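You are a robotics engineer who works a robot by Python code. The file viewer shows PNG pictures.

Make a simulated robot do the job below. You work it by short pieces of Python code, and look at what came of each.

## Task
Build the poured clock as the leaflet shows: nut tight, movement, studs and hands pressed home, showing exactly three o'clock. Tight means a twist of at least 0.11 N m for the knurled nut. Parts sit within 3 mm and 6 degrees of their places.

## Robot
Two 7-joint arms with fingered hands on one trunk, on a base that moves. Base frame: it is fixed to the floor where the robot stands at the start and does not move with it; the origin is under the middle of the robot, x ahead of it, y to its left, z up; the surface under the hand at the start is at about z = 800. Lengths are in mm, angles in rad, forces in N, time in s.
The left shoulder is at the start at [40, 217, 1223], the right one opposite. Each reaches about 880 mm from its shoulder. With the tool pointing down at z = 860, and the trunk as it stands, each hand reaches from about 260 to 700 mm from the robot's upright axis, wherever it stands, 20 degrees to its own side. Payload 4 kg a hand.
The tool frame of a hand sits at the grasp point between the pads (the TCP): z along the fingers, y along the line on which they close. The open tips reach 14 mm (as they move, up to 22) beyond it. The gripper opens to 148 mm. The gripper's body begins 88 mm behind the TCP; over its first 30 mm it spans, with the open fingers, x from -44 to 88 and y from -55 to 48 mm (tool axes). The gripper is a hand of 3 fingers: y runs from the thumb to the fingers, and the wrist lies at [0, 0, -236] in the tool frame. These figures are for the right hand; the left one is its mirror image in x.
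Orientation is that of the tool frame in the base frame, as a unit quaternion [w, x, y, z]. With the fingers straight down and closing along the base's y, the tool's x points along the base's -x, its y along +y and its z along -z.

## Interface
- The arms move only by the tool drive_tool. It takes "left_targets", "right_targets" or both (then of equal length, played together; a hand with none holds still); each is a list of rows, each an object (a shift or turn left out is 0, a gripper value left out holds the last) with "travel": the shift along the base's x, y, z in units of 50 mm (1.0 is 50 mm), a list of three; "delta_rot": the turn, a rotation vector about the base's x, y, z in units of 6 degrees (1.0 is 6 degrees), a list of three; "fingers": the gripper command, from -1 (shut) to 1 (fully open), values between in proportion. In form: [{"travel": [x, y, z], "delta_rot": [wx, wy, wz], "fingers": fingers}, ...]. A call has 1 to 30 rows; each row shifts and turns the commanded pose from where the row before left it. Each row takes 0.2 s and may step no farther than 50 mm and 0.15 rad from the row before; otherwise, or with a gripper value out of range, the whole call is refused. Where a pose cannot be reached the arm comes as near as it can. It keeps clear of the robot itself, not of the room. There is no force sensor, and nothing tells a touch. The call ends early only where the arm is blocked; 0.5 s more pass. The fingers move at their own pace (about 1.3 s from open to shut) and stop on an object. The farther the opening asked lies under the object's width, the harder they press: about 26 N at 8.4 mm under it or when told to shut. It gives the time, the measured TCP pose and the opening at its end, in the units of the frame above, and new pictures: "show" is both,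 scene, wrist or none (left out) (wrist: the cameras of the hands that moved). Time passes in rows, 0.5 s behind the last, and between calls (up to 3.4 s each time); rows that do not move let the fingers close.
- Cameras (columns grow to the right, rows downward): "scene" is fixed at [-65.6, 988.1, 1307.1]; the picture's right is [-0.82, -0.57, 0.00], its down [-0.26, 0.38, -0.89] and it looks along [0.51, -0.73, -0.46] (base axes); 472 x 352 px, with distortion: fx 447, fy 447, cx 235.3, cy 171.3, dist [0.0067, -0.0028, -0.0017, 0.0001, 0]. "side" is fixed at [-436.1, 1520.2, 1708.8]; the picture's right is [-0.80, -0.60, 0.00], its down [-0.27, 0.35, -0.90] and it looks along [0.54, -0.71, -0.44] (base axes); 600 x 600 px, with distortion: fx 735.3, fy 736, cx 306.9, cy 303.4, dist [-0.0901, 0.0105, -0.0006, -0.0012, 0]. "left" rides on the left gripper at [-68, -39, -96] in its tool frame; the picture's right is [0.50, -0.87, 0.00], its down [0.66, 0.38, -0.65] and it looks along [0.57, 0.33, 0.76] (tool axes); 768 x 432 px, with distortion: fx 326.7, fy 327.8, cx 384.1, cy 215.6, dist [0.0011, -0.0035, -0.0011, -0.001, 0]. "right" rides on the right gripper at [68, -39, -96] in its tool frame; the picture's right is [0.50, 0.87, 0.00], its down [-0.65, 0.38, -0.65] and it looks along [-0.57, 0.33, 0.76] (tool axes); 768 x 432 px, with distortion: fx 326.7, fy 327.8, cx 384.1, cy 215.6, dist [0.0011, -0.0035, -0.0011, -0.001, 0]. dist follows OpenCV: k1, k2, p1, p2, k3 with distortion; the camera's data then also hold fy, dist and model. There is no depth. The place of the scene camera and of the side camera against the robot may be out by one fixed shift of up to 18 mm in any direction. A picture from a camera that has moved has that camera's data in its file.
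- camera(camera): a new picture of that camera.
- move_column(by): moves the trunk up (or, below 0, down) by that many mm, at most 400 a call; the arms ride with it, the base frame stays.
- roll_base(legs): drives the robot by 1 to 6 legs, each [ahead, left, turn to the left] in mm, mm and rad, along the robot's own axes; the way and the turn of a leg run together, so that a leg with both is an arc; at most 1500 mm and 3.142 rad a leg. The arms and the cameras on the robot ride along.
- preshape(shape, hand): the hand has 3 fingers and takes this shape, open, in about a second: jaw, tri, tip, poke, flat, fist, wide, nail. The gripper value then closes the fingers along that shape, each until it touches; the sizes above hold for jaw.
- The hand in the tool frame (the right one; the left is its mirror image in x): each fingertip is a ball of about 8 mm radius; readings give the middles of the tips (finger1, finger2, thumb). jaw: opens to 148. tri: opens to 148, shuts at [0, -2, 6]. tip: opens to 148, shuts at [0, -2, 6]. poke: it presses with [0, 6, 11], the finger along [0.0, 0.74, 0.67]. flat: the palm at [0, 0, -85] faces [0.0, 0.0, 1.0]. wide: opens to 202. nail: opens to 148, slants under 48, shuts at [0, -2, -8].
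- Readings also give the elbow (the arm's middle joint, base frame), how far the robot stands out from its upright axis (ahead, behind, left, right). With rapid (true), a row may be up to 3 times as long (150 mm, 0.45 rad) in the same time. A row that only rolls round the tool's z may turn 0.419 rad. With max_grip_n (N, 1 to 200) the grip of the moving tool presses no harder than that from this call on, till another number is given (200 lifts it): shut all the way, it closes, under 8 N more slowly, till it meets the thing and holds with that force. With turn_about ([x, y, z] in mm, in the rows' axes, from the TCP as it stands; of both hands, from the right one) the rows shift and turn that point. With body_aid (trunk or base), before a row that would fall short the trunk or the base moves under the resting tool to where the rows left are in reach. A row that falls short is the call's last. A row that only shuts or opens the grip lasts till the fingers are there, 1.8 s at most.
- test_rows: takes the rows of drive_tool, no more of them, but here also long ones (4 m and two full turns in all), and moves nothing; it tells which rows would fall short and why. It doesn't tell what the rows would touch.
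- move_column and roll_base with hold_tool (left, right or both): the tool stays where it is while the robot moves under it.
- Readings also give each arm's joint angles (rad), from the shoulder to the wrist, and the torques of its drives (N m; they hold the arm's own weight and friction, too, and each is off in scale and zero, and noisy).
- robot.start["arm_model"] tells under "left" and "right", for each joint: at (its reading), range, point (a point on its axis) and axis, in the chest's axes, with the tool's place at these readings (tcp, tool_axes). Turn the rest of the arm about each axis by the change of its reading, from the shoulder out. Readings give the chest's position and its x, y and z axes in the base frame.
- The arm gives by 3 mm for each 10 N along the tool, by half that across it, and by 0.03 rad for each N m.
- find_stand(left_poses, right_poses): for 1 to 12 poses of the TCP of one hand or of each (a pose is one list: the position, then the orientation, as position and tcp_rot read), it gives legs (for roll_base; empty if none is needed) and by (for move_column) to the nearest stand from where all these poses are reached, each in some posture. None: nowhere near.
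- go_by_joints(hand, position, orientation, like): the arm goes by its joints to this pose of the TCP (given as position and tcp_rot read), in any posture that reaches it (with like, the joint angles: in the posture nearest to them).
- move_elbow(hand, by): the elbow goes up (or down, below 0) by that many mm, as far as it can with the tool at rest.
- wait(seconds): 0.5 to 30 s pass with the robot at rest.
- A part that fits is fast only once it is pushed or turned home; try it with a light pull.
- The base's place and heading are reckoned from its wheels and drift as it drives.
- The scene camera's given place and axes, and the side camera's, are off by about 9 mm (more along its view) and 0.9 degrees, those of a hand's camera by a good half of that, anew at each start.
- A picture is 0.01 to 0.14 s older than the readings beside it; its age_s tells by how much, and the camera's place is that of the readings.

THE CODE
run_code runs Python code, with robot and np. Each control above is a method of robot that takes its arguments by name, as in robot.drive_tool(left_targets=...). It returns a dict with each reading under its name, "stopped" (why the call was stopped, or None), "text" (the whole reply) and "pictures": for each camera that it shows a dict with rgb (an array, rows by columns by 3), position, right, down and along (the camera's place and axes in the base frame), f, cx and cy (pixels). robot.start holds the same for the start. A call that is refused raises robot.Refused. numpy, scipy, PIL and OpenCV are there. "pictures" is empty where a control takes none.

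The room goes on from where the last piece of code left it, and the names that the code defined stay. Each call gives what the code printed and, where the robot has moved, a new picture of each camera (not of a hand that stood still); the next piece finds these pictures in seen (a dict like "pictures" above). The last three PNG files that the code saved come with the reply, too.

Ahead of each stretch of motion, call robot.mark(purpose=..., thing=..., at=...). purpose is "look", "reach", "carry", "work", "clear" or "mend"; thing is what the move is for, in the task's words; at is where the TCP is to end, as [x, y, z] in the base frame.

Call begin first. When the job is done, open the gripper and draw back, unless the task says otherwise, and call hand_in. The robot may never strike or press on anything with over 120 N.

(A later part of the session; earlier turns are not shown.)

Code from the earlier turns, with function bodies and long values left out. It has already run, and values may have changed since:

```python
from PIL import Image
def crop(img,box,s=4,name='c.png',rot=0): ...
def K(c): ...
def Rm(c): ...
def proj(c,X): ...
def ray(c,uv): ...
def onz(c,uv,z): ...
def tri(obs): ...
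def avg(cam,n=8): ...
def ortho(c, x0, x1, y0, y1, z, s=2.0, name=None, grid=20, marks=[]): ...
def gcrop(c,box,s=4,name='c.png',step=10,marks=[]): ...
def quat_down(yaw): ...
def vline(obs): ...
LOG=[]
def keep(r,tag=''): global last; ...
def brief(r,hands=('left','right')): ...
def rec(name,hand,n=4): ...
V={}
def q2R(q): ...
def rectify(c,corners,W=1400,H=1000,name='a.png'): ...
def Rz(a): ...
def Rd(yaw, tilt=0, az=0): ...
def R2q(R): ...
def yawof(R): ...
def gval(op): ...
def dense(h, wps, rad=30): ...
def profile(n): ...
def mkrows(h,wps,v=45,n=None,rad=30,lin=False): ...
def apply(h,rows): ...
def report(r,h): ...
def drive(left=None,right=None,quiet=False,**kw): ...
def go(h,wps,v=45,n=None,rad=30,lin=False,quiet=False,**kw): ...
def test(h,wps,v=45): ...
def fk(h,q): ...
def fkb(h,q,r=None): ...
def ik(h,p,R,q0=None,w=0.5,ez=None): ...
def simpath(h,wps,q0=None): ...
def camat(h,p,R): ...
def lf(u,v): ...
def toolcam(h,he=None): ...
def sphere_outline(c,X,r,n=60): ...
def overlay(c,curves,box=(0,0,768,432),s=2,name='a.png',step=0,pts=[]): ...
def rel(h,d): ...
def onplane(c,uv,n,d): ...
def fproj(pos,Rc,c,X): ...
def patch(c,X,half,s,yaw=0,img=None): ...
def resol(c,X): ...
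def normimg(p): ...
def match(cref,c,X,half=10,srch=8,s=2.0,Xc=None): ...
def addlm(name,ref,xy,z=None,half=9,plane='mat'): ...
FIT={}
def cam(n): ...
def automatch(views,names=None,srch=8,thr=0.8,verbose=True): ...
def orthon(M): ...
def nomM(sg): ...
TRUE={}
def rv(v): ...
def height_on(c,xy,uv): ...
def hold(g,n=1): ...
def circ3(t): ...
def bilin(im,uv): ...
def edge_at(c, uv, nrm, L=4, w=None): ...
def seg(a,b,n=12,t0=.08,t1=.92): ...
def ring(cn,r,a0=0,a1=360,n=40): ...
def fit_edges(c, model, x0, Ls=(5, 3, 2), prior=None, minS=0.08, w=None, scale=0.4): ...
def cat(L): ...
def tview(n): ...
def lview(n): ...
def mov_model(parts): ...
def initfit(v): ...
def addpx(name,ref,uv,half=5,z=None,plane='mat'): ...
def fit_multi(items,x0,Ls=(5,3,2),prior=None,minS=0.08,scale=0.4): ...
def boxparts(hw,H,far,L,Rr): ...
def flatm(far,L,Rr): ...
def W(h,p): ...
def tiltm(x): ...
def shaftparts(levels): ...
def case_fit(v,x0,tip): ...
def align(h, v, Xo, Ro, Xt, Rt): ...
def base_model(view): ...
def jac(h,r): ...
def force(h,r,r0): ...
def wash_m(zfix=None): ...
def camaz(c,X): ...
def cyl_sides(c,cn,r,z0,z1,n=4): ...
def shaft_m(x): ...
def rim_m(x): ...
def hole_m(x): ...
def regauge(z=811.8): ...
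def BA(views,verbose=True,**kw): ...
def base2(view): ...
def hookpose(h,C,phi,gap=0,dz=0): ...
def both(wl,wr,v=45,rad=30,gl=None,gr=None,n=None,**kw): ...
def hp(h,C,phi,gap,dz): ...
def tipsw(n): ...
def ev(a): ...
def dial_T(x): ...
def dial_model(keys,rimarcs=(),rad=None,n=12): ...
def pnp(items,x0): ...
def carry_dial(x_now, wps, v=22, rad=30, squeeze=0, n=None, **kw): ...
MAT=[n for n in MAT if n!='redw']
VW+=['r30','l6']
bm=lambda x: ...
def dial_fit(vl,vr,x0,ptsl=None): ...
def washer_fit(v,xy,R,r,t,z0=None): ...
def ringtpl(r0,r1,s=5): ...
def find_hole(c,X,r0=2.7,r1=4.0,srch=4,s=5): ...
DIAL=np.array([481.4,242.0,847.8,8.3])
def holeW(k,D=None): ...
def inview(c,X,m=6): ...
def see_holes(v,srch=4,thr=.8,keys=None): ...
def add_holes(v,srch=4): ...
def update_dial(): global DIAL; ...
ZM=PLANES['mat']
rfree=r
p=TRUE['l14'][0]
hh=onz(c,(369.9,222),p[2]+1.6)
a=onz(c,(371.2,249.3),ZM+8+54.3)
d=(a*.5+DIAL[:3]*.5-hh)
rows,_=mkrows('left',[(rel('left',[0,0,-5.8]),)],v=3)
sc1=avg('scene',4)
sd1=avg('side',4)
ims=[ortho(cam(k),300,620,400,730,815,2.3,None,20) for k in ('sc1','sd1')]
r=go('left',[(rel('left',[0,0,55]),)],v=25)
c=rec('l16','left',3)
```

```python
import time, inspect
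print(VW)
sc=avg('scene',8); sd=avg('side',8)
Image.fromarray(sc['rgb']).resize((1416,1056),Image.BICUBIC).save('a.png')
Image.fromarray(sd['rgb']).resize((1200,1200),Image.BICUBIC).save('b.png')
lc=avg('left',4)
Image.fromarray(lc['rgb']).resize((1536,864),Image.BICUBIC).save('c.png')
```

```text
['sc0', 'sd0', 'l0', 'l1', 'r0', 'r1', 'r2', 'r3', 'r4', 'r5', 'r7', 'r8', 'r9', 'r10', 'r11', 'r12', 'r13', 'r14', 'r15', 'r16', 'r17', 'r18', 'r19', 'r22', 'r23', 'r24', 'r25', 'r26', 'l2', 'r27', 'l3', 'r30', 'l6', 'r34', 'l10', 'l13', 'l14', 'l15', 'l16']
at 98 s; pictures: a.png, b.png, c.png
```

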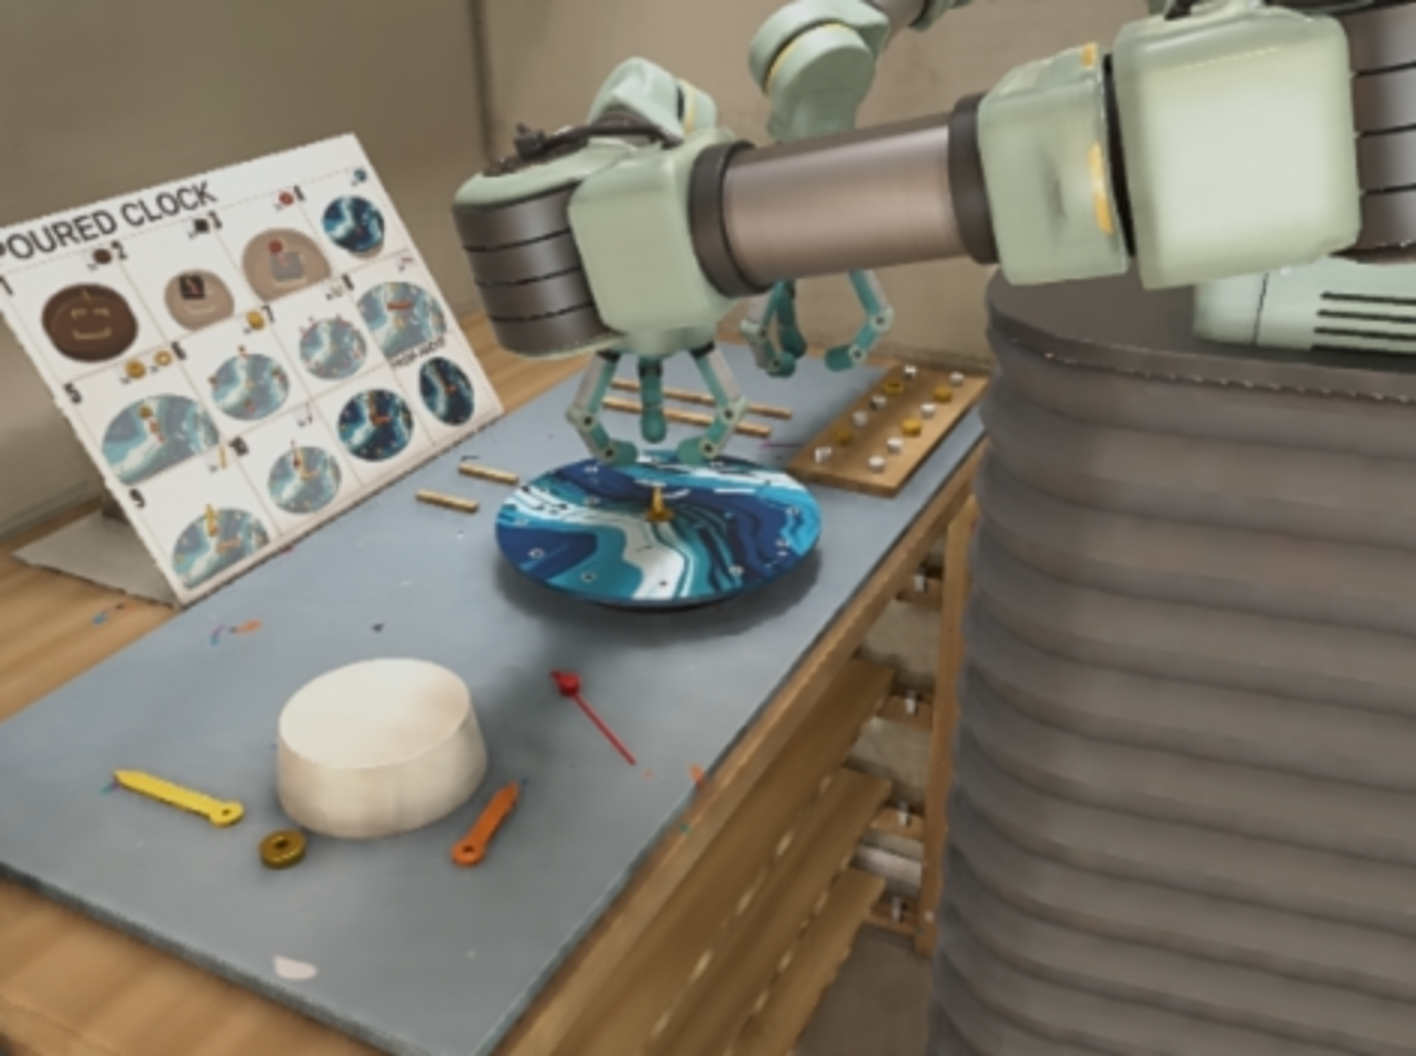

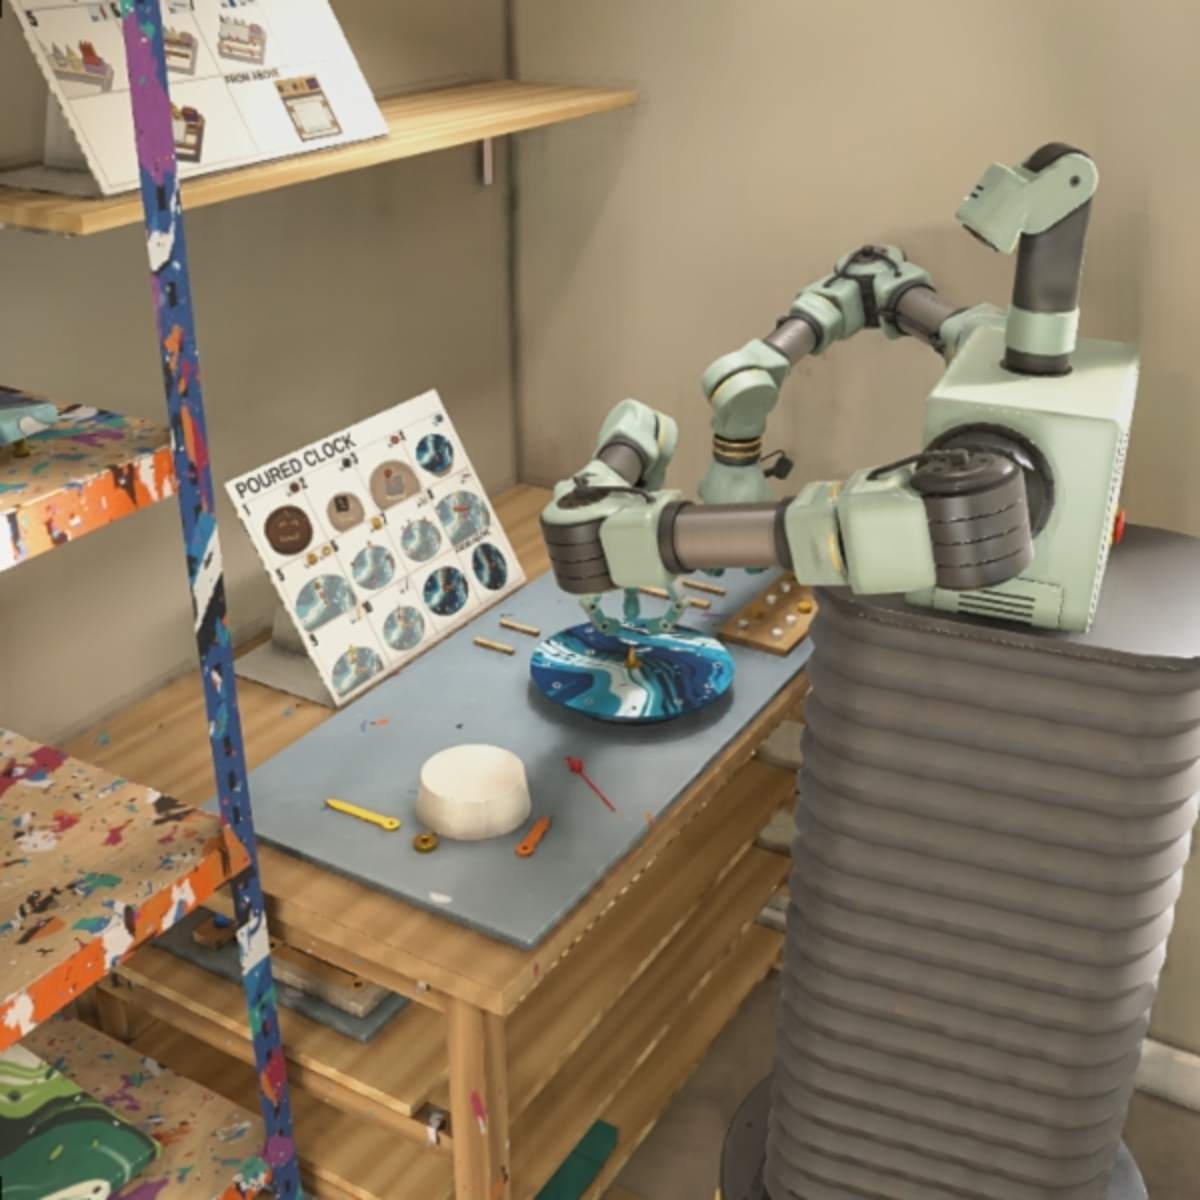

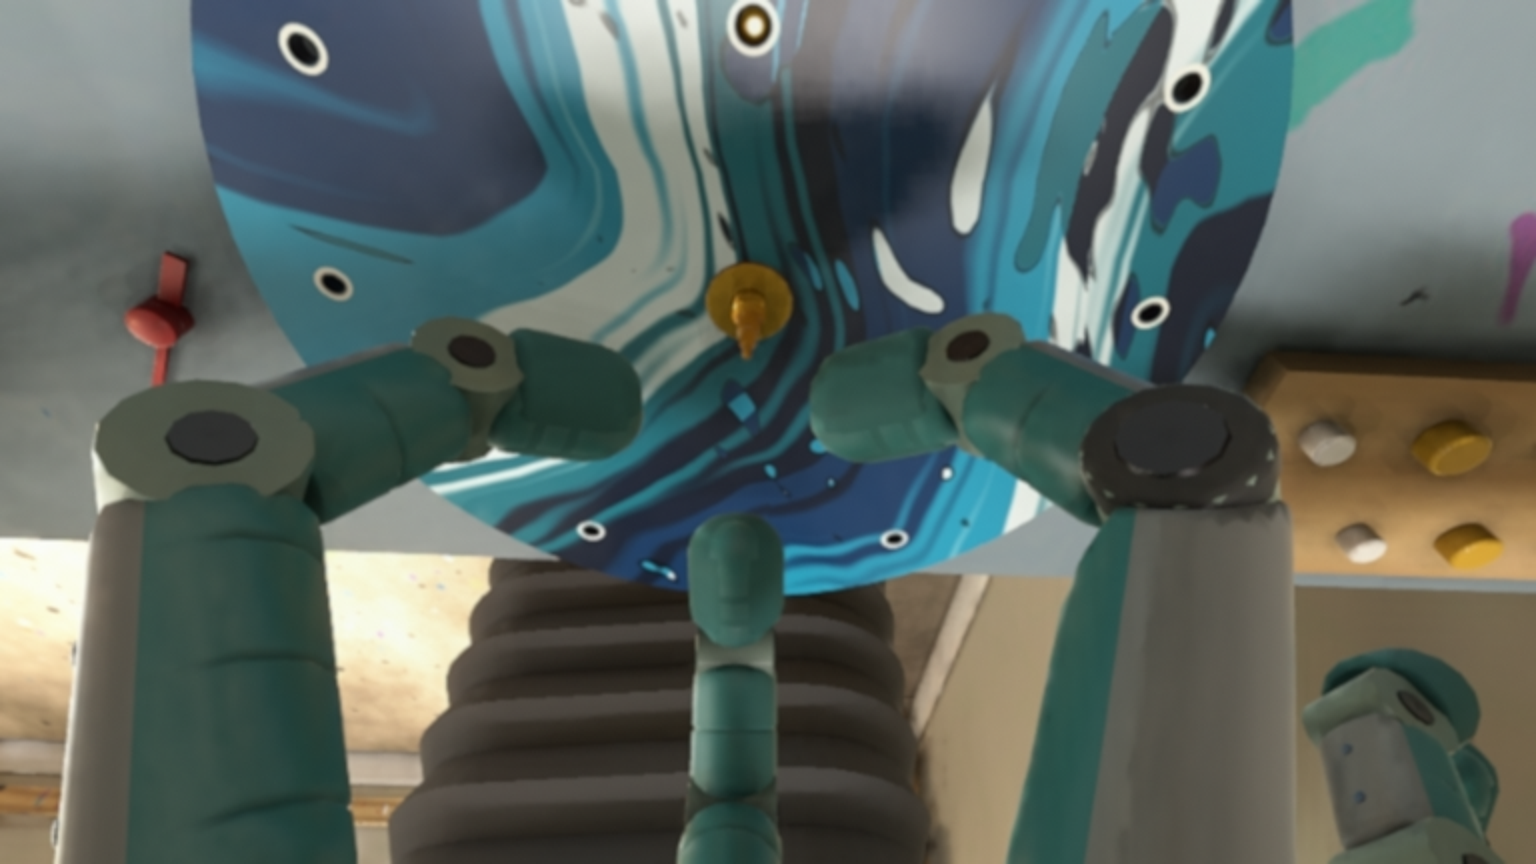

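```python
for tag,r in LOG[-22:]:
    print(tag,r['t'],r['left_position'],r['left_opening'],r['left_joint torques'][6],'|',r['right_position'],r['right_opening'])
print([k for k in V])
V['sc2']=sc;V['sd2']=sd;FIT['sc2']=FIT['sc0'];FIT['sd2']=FIT['sd0']
ortho(cam('sc2'),330,620,470,700,ZM+3,4,'a.png');ortho(cam('sd2'),330,620,470,700,ZM+3,4,'b.png')
```

```text
drive 58.1 [283.9, 573.1, 1134.2] 147.9 -0.06 | [480.9, 240.9, 841.4] 34.0
drive 59.6 [284.0, 573.1, 1134.2] 147.9 -0.03 | [480.1, 242.1, 916.4] 34.4
 60.5 [283.9, 573.1, 1134.3] 147.9 -0.05 | [480.2, 242.1, 916.4] 34.4
drive 63.3 [430.0, 664.5, 905.6] 96.0 -0.02 | [491.6, 440.4, 906.2] 97.0
drive 65.3 [440.3, 646.0, 861.3] 96.0 -0.01 | [489.4, 456.7, 860.6] 97.0
drive 67.5 [439.4, 642.5, 859.0] 96.4 -0.02 | [485.5, 463.5, 860.6] 97.2
drive 68.5 [440.5, 639.8, 860.5] 97.6 -0.01 | [487.3, 465.5, 861.7] 97.6
drive 70.0 [440.0, 639.5, 872.0] 96.9 -0.03 | [487.1, 464.7, 874.8] 97.4
drive 74.2 [498.3, 331.2, 882.1] 96.9 0.0 | [466.4, 153.3, 885.6] 97.4
drive 76.0 [498.4, 327.4, 864.4] 97.2 0.05 | [468.0, 149.7, 866.5] 97.3
drive 77.7 [498.9, 326.5, 852.0] 96.9 -0.02 | [466.2, 150.6, 853.2] 97.4
drive 79.1 [499.7, 327.0, 844.0] 96.6 0.01 | [467.8, 152.0, 844.7] 97.3
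drive 81.9 [502.0, 350.1, 907.0] 96.5 -0.08 | [460.6, 128.8, 906.1] 97.2
drive 84.7 [305.7, 567.8, 845.5] 34.7 -0.08 | [453.7, 69.0, 923.5] 32.9
drive 86.3 [304.2, 565.7, 810.3] 34.8 -0.04 | [453.2, 69.0, 923.8] 32.9
drive 87.4 [305.7, 565.4, 811.6] 15.5 -0.08 | [453.2, 69.1, 923.8] 32.9
drive 88.7 [304.0, 565.9, 834.2] 17.4 -0.1 | [453.5, 69.2, 923.7] 32.9
drive 91.6 [480.5, 239.9, 889.7] 17.4 0.0 | [453.4, 69.3, 923.7] 32.9
drive 93.6 [480.4, 243.5, 858.1] 17.4 0.0 | [453.6, 69.1, 923.7] 32.9
drive 94.8 [481.3, 243.2, 853.7] 17.4 -0.02 | [453.5, 69.1, 923.7] 32.9
drive 96.7 [479.5, 243.7, 847.3] 36.8 -0.03 | [453.6, 69.0, 923.6] 32.9
drive 98.1 [479.8, 242.9, 902.7] 35.4 -0.09 | [453.6, 69.1, 923.5] 32.9
['l0', 'r0', 'r1', 'l1', 'r2', 'r3', 'r4', 'r5', 'sc0', 'sd0', 'r6', 'r7', 'r8', 'r9', 'r10', 'r11', 'r12', 'r13', 'r14', 'r15', 'r16', 'r17', 'r18', 'r19', 'r20', 'r21', 'r22', 'r23', 'r24', 'r25', 'r26', 'l2', 'r27', 'l3', 'r28', 'l4', 'r29', 'l5', 'r30', 'l6', 'r31', 'l7', 'r32', 'l8', 'r33', 'l9', 'r34', 'l10', 'l11', 'l12', 'l13', 'l14', 'l15', 'sc1', 'sd1', 'l16']
at 98 s; pictures: a.png, b.png
```

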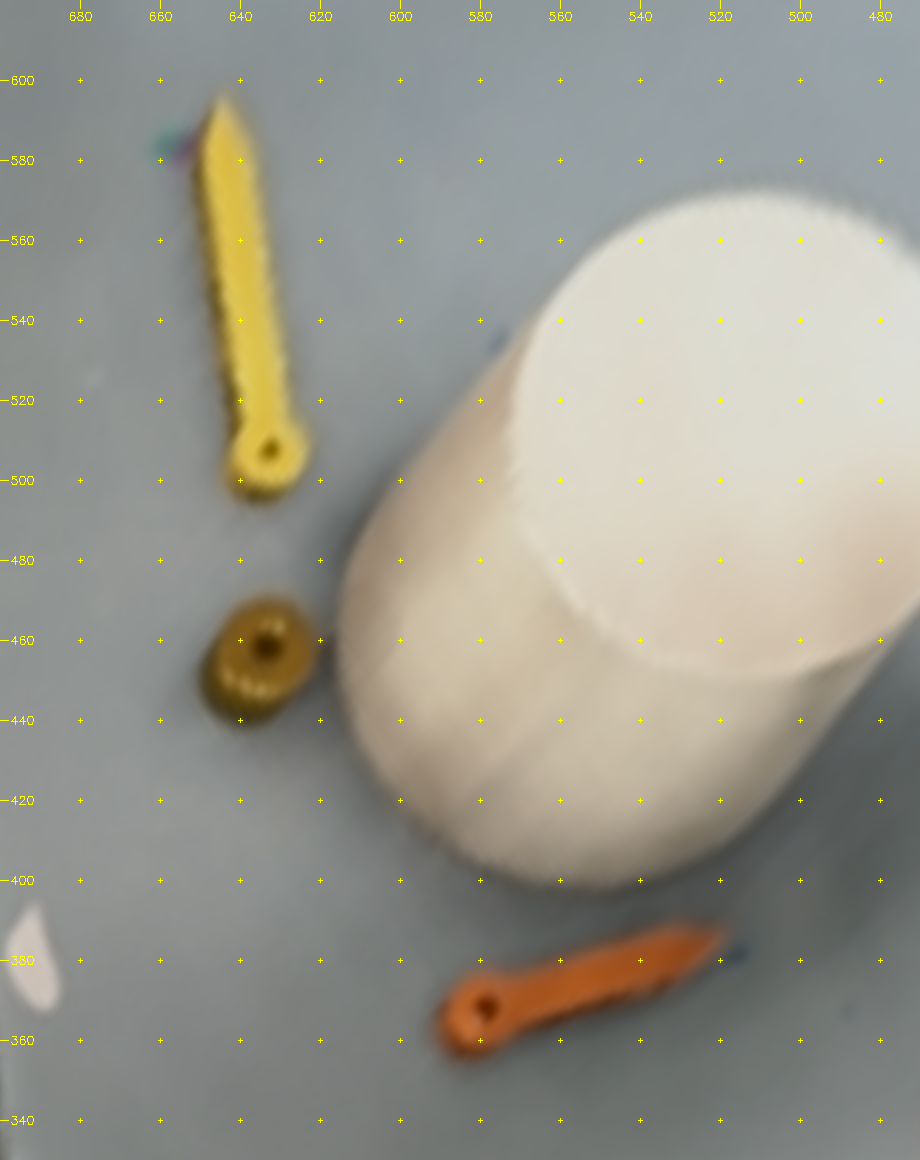

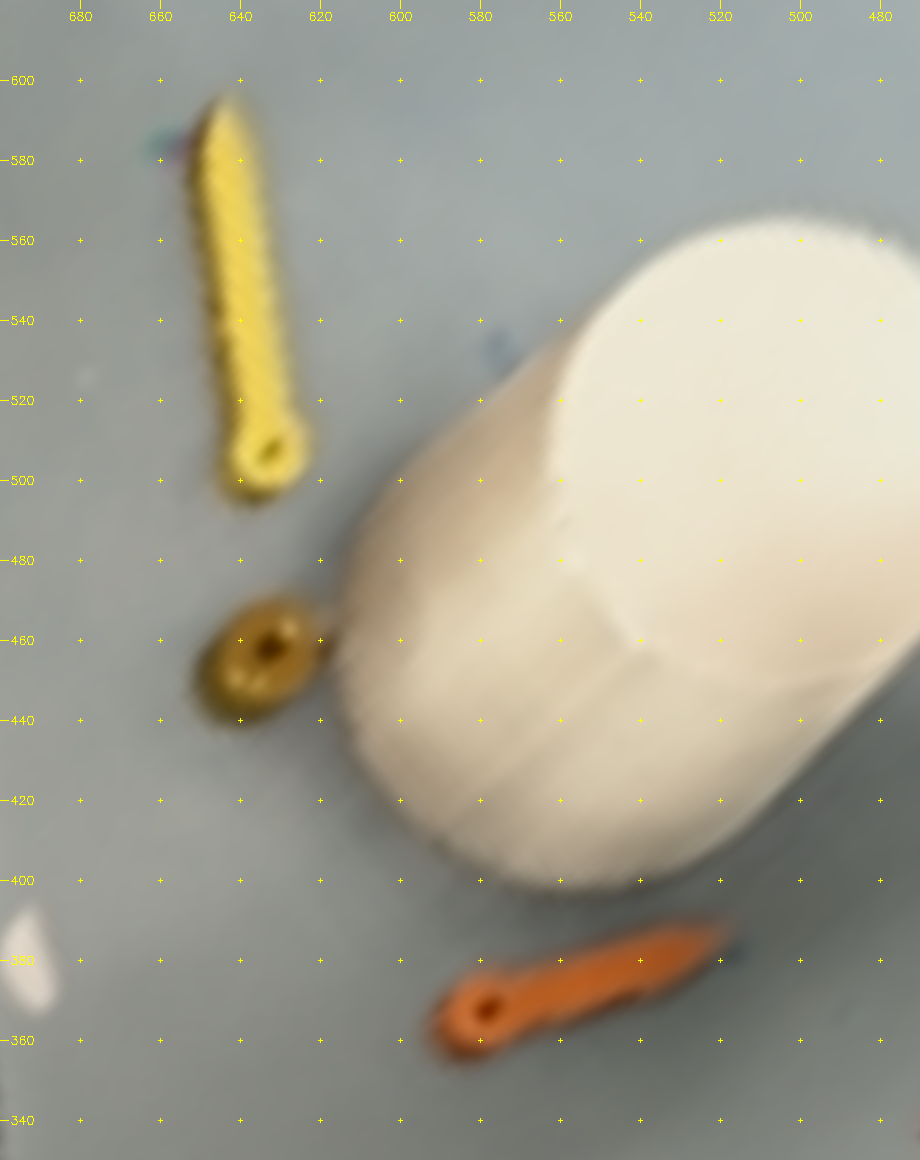

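```python
NUT=np.array([453.7,636.0])
wps=[(W('left',[465,520,905]),Rd(150),gval(36)),(W('left',[*NUT,895]),Rd(186),gval(36)),(W('left',[*NUT,848]),Rd(186),gval(36))]
r=test('left',wps,v=48)
```

```text
21 every row is in reach
left fingertips at the last pose, as now bent (base frame): [[432.0, 620.0, 856.0], [476.0, 625.0, 856.0], [450.0, 661.0, 856.0]]
at 98 s; pictures: scene, side
```

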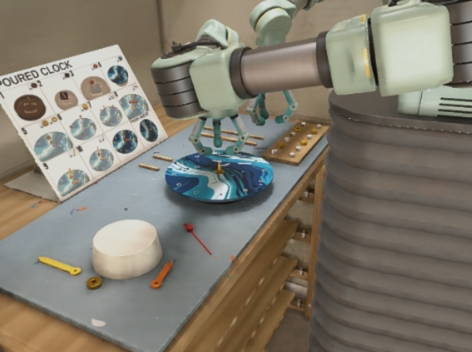

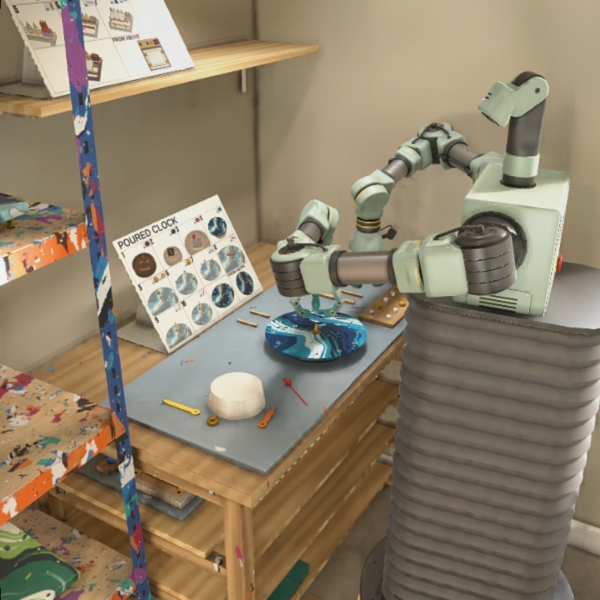

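```python
robot.mark(purpose='reach',thing='knurled nut',at=[453.7,636,812])
r=go('left',wps,v=48)
rfree=r
rec('l17','left',4);initfit('l17')
Image.fromarray(V['l17']['rgb']).resize((1536,864),Image.BICUBIC).save('a.png')
automatch(['l17'],MAT,8,.8)
```

```text
left t 102.9 stop None pos [452.9 635.3 850. ] err [-3.4  3.5  1. ] roterr deg [ 0.1   0.23 -0.27] yaw -174.3 open 35.4 
   tips [[-22.6, 13.3, -7.4], [22.0, 13.1, -7.6], [-0.7, -25.7, -8.2]] q [1.056, 0.744, -1.162, 1.471, -2.552, 1.906, 1.438] elbow [172.9, 722.1, 1093.2] 
   tau [16.35, 4.47, 6.81, 2.1, -0.05, -0.18, -0.01] chest [17.3, 203.8, 1223.9]
l17 [('blk3', 0.99, [0.0, -1.2]), ('w1', 0.91, [0.3, -2.1]), ('w3', 0.83, [1.0, -2.3])]
at 103 s; pictures: scene, left, side, a.png
```

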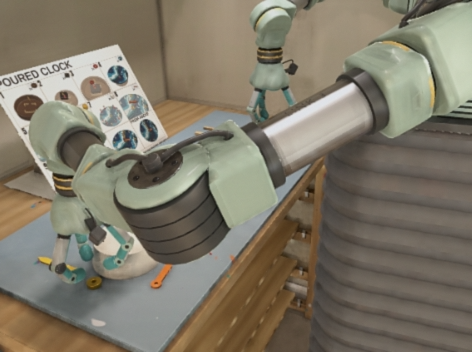

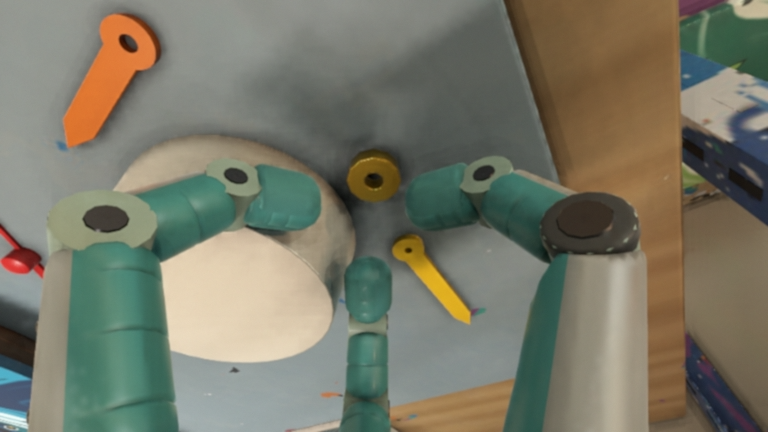

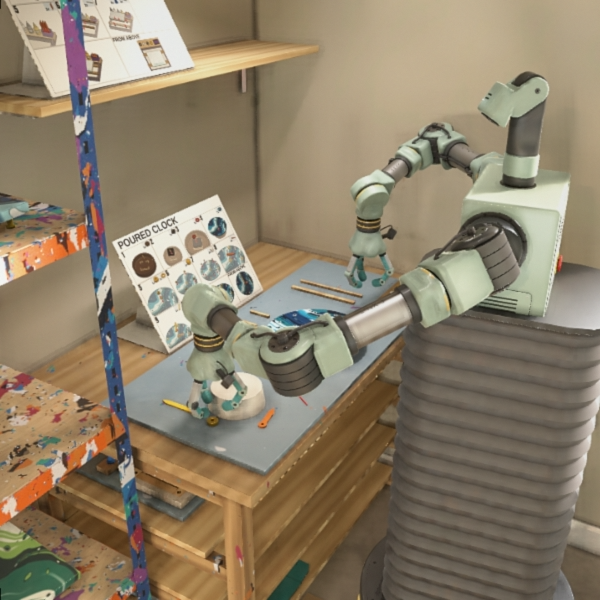

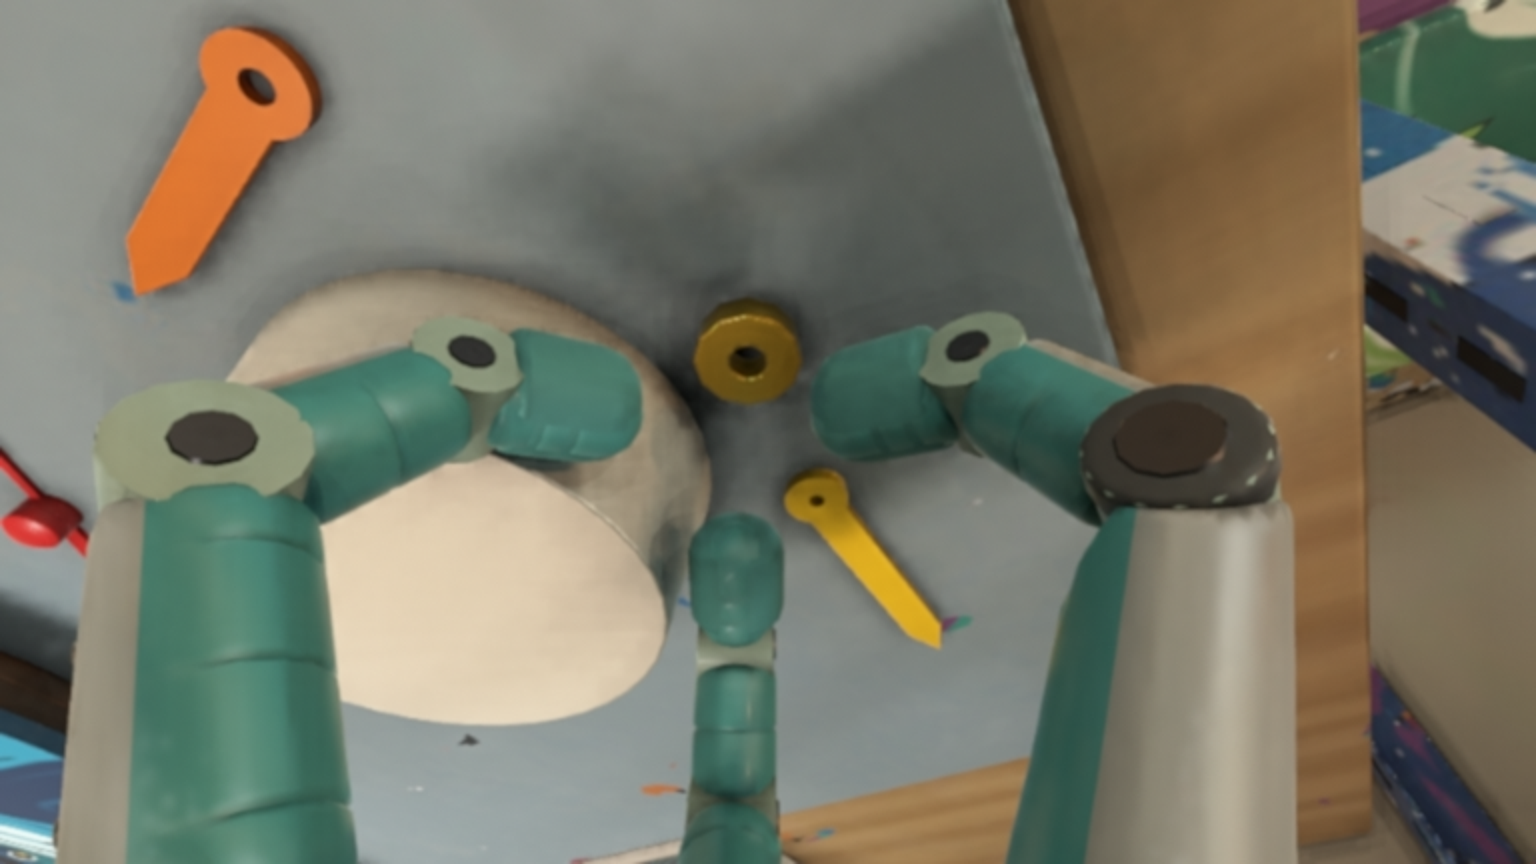

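```python
VW.append('l17');BA(VW,verbose=2)
c=cam('l17');az=camaz(c,np.array([*NUT,ZM]))
def m(x): return cat([ring((x[0],x[1],ZM+x[4]),x[2],az+95,az+265,24),ring((x[0],x[1],ZM+x[4]),x[3],az-80,az+80,10),ring((x[0],x[1],ZM),x[2],az-70,az+70,18)])
p0=onz(c,(373.5,179.5),ZM+7);print(p0)
x,i=fit_multi([(c,m)],[p0[0],p0[1],12,4.2,7],Ls=(4,2.5,1.5),prior=[9,9,3,3,3]);print(x.round(2),i['med'],i['sd'])
overlay(c,[i['cur'][0][0]],(330,135,420,215),10,'a.png')
print(TRUE['l17'][0],yawof(TRUE['l17'][1]))
gcrop(c,(330,135,420,215),10,'b.png',0)
ortho(c,340,620,480,690,ZM+3,4,'c.png')
```

```text
cost 138.1600423175434 n 1199 432
HE r [ 5.99 -2.31 -6.77  0.28 -0.25  0.36] +- [0.27 0.29 0.96 0.07 0.08 0.07]
HE l [-0.9  -8.56 -0.32 -1.33 -0.18  0.38] +- [0.52 0.52 1.02 0.14 0.13 0.1 ]
stand [ 2.5  -1.25  0.66] {'mat': (np.float64(811.62), np.float64(0.96)), 'dial': (np.float64(862.88), np.float64(0.96)), 'face': (np.float64(847.96), np.float64(1.03))}
l16 [-0.4   0.33 -0.4  -0.05 -0.01  0.08] 6 med 0.10 max 0.13  vs given [ 1.3 -0.8  0.3]
l17 [-1.46  0.65 -0.15  0.08 -0.12  0.12] 3 med 0.10 max 0.12  vs given [ 1.8 -0.3 -0.3]
[453.71431543 637.1770679  818.8       ]
[453.82 636.81  12.25   3.95   7.32] 0.2993719819892383 [0.2240546  0.1443659  0.18185632 0.16520377 0.63024913]
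[451.43974491 635.95426917 849.84539595] -174.20204439637135
at 103 s; pictures: a.png, b.png, c.png
```

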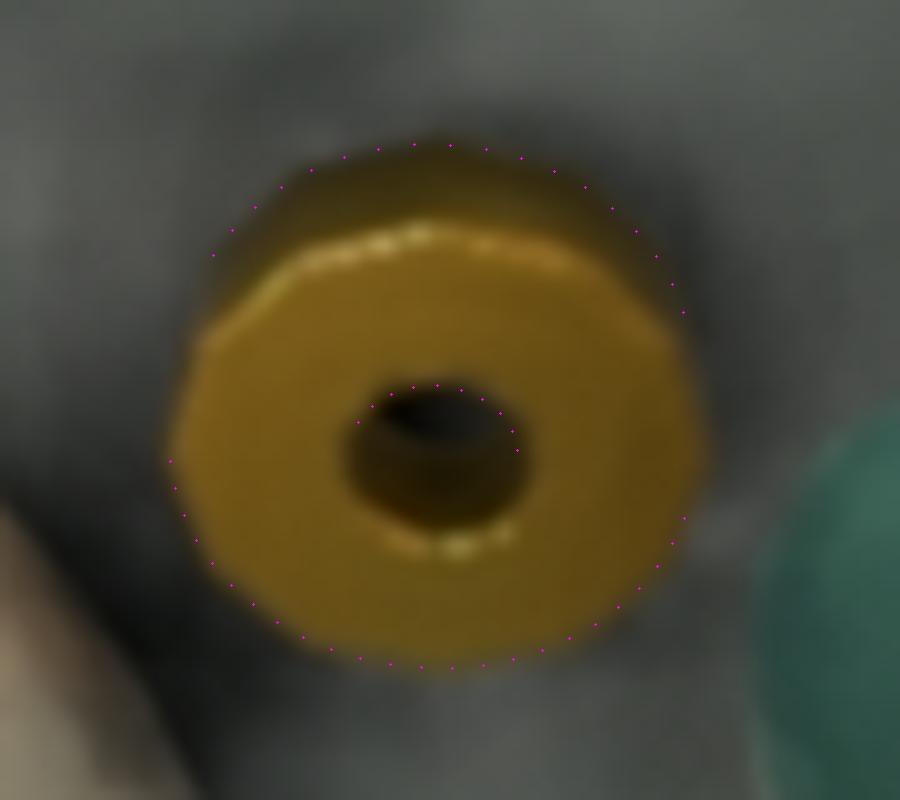

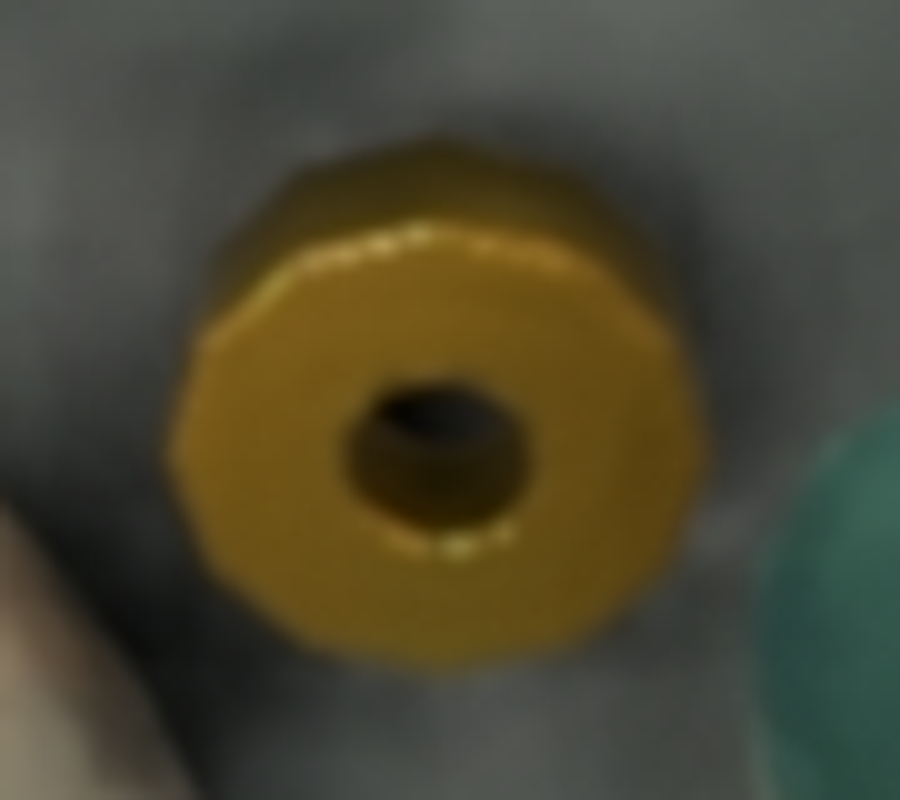

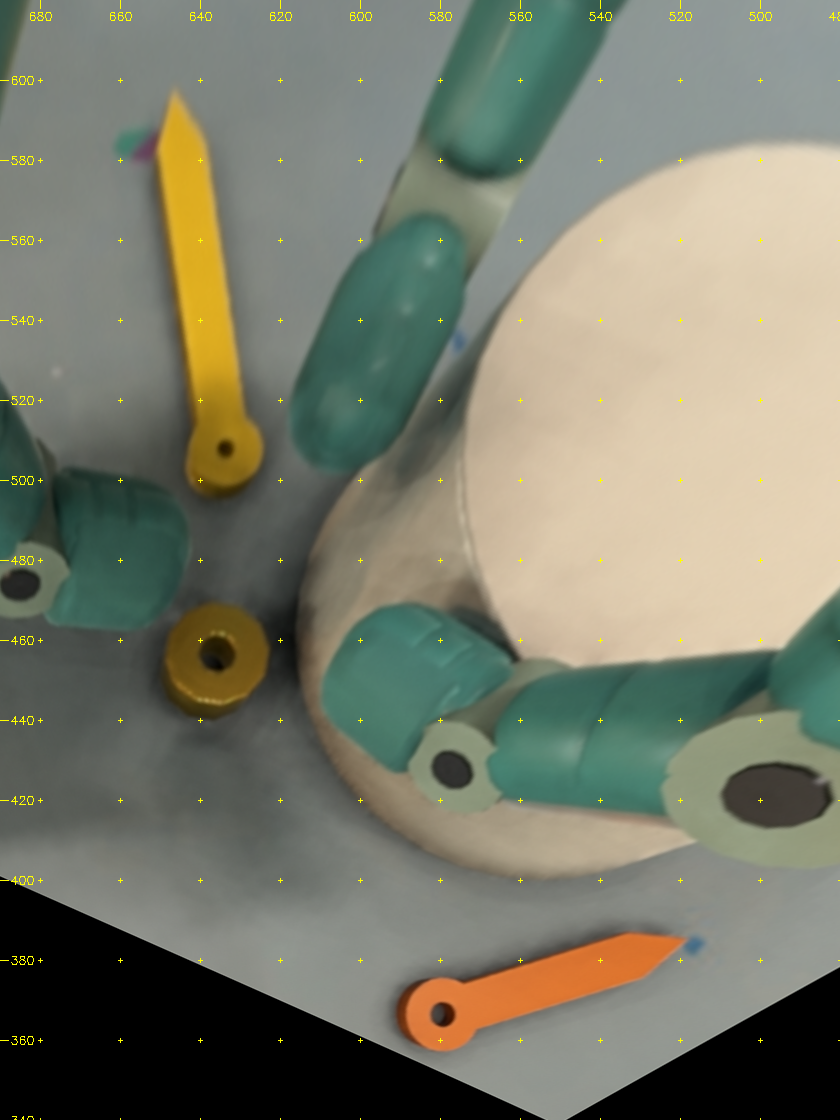

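```python
NUT=np.array([453.8,636.8])
d=np.array([*NUT,811.0])-TRUE['l17'][0]
p=rel('left',d)
robot.mark(purpose='reach',thing='knurled nut',at=[453.8,636.8,811.5])
r=go('left',[(p+[0,0,14],None,None),(p,None,None)],v=11,rad=8)
print(force('left',r,rfree))
rec('l18','left',3);initfit('l18')
gcrop(V['l18'],(270,130,470,300),5,'a.png',0)
```

```text
left t 104.4 stop None pos [454.9 636.1 811.4] err [-3.8  3.5  1.2] roterr deg [ 0.12 -0.11 -0.16] yaw -174.2 open 35.6 
   tips [[-22.6, 13.3, -7.4], [22.0, 13.1, -7.6], [-0.7, -25.7, -8.2]] q [1.019, 0.714, -1.196, 1.391, -2.524, 1.791, 1.457] elbow [180.2, 712.7, 1081.5] 
   tau [14.89, 4.16, 5.81, 1.87, -0.01, -0.06, -0.01] chest [17.1, 203.6, 1223.5]
[-0.5 -0.1 -2.9]
at 104 s; pictures: scene, left, side, a.png
```

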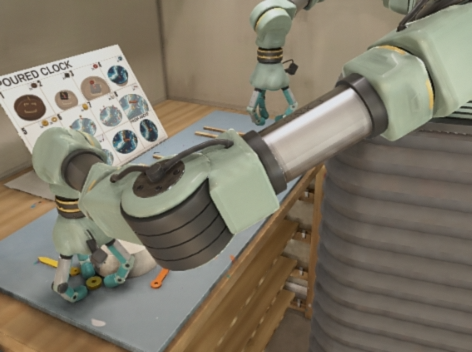

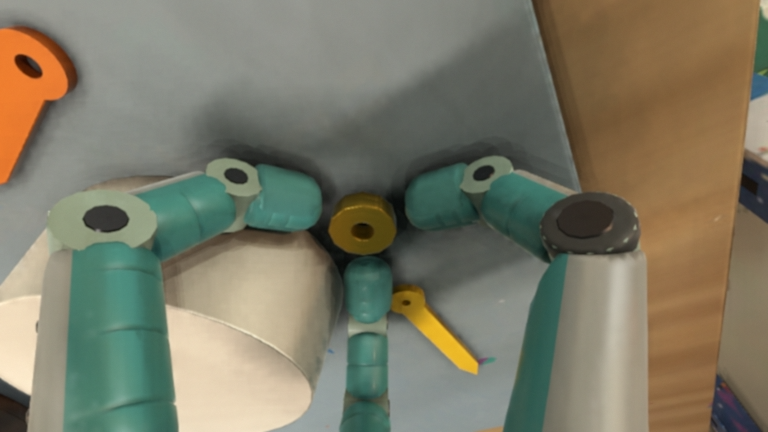

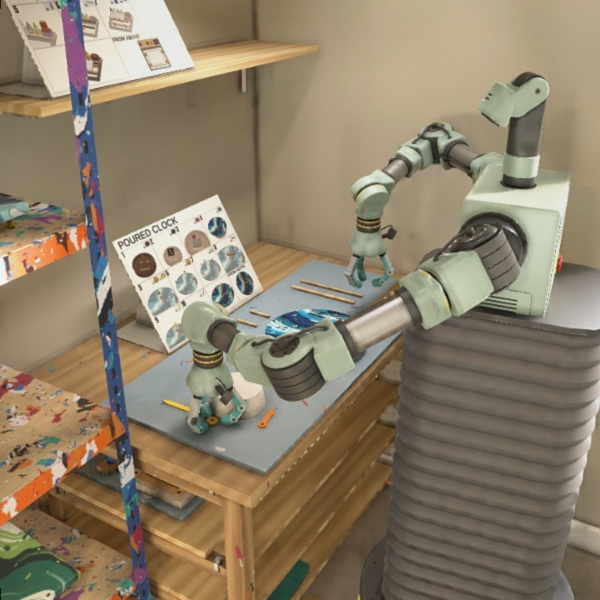

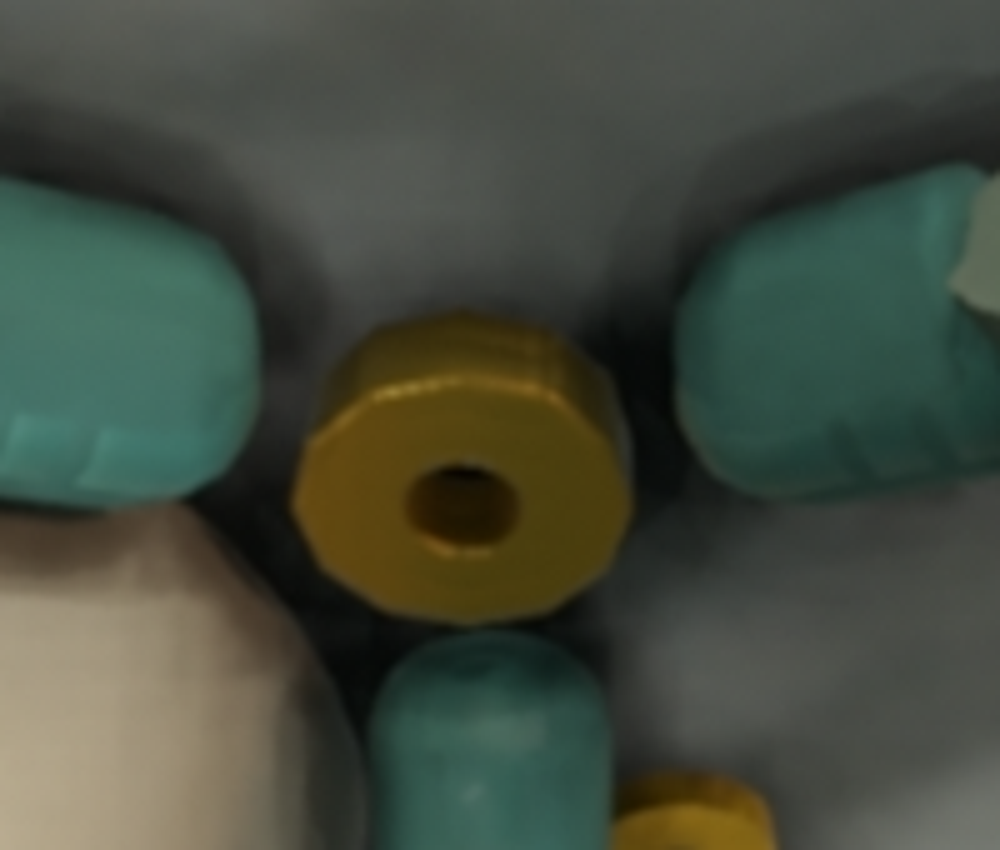

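```python
r=drive(left=hold(-1,2),max_grip_n=5)
rec('l19','left',2);initfit('l19')
robot.mark(purpose='carry',thing='knurled nut',at=[481.35,242.06,880])
rows=[dict(travel=[0,0,z/50],delta_rot=[0,0,0],fingers=-1) for z in (4,7,8,8)]
r=drive(left=rows)
rec('l20','left',4);initfit('l20')
Image.fromarray(np.hstack([gcrop(V['l19'],(300,150,440,290),5,None,0),gcrop(V['l20'],(300,150,440,290),5,None,0)])).save('a.png')
```

```text
left t 106.0 stop None pos [455.5 636.4 812.1] err [-3.2  3.8  1.9] roterr deg [ 0.23  0.01 -0.16] yaw -174.2 open 23.6 
   tips [[-15.3, 9.3, -9.2], [14.7, 8.9, -9.8], [-0.1, -20.2, -9.5]] q [1.019, 0.71, -1.197, 1.389, -2.525, 1.791, 1.459] elbow [181.0, 715.4, 1078.1] 
   tau [15.99, 3.52, 5.63, 1.52, 0.05, -0.3, -0.1] chest [17.0, 203.6, 1223.5]
left t 107.4 stop None pos [454.9 637.8 835.8] err [-3.8  5.2 -1.4] roterr deg [ 0.23  0.01 -0.16] yaw -174.2 open 22.2 
   tips [[-15.9, 9.7, -8.0], [14.7, 8.6, -8.1], [-0.1, -20.2, -9.5]] q [1.063, 0.737, -1.204, 1.433, -2.515, 1.841, 1.456] elbow [177.2, 717.8, 1095.0] 
   tau [17.55, 4.52, 6.72, 1.77, 0.11, -0.01, -0.1] chest [17.2, 203.9, 1223.4]
at 107 s; pictures: scene, left, side, a.png
```

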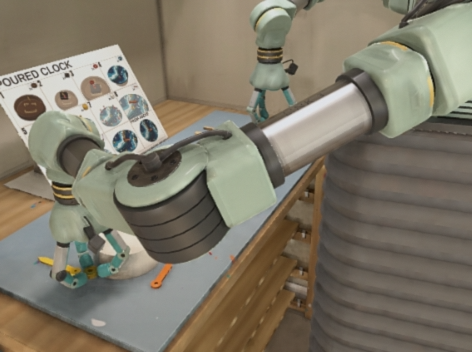

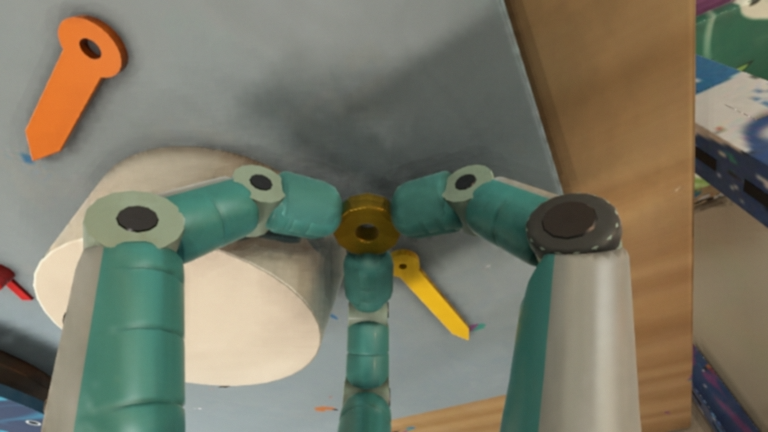

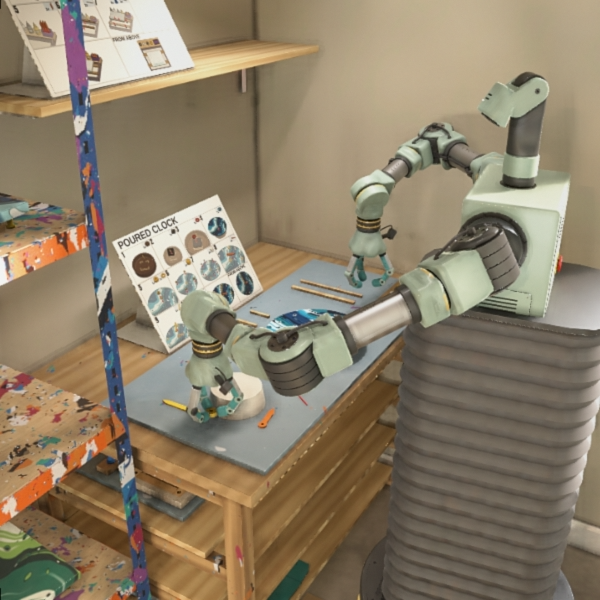

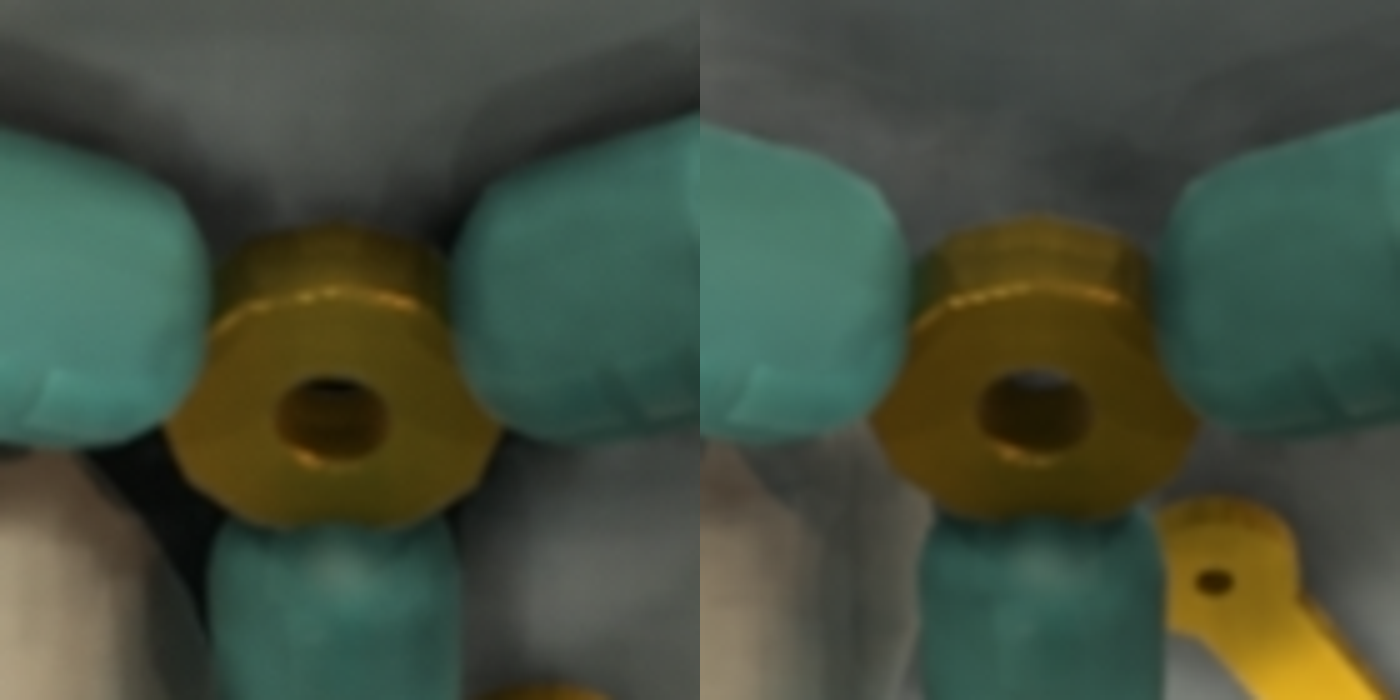

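```python
def polyedges(R,z,ph,ks,n=3):
    L=[]
    for k in ks:
        a=np.radians(ph+30*k);b=np.radians(ph+30*k+30)
        L.append(seg((R*np.cos(a),R*np.sin(a),z),(R*np.cos(b),R*np.sin(b),z),n,.2,.8))
    return cat(L)
def xf(PT,Rm_,t): return PT[0]@Rm_.T+t,PT[1]@Rm_.T
# nut on the mat in l18 / l17
automatch(['l18','l20'],MAT,8,.8)
c=cam('l18');az=camaz(c,np.array([*NUT,ZM]))
def m18(x,cc=None):
    return xf(cat([polyedges(x[2],x[4],x[5],range(2,10)),polyedges(x[2],0,x[5],[-2,-1,0,1]),ring((0,0,x[4]),x[3],az-90,az+90,10),ring((0,0,x[4]),x[3],az+90,az+270,10)]),np.eye(3),np.array([x[0],x[1],ZM]))
p0=onz(c,(362.3,231),ZM+8)
x,i=fit_multi([(c,m18)],[p0[0],p0[1],12.5,4.2,8,az],Ls=(3,2,1.5),prior=[9,9,3,3,3,10]);print(x.round(2),i['med'],i['sd'].round(2),az)
overlay(c,[i['cur'][0][0]],(310,180,420,270),9,'a.png')
```

```text
l18 []
l20 [('w1', 0.91, [-0.9, -0.3])]
[453.37 635.84  12.89   4.15   7.15 155.89] 0.2185888255692234 [0.12 0.07 0.08 0.05 0.19 1.62] 151.2286712279114
at 107 s; pictures: a.png
```

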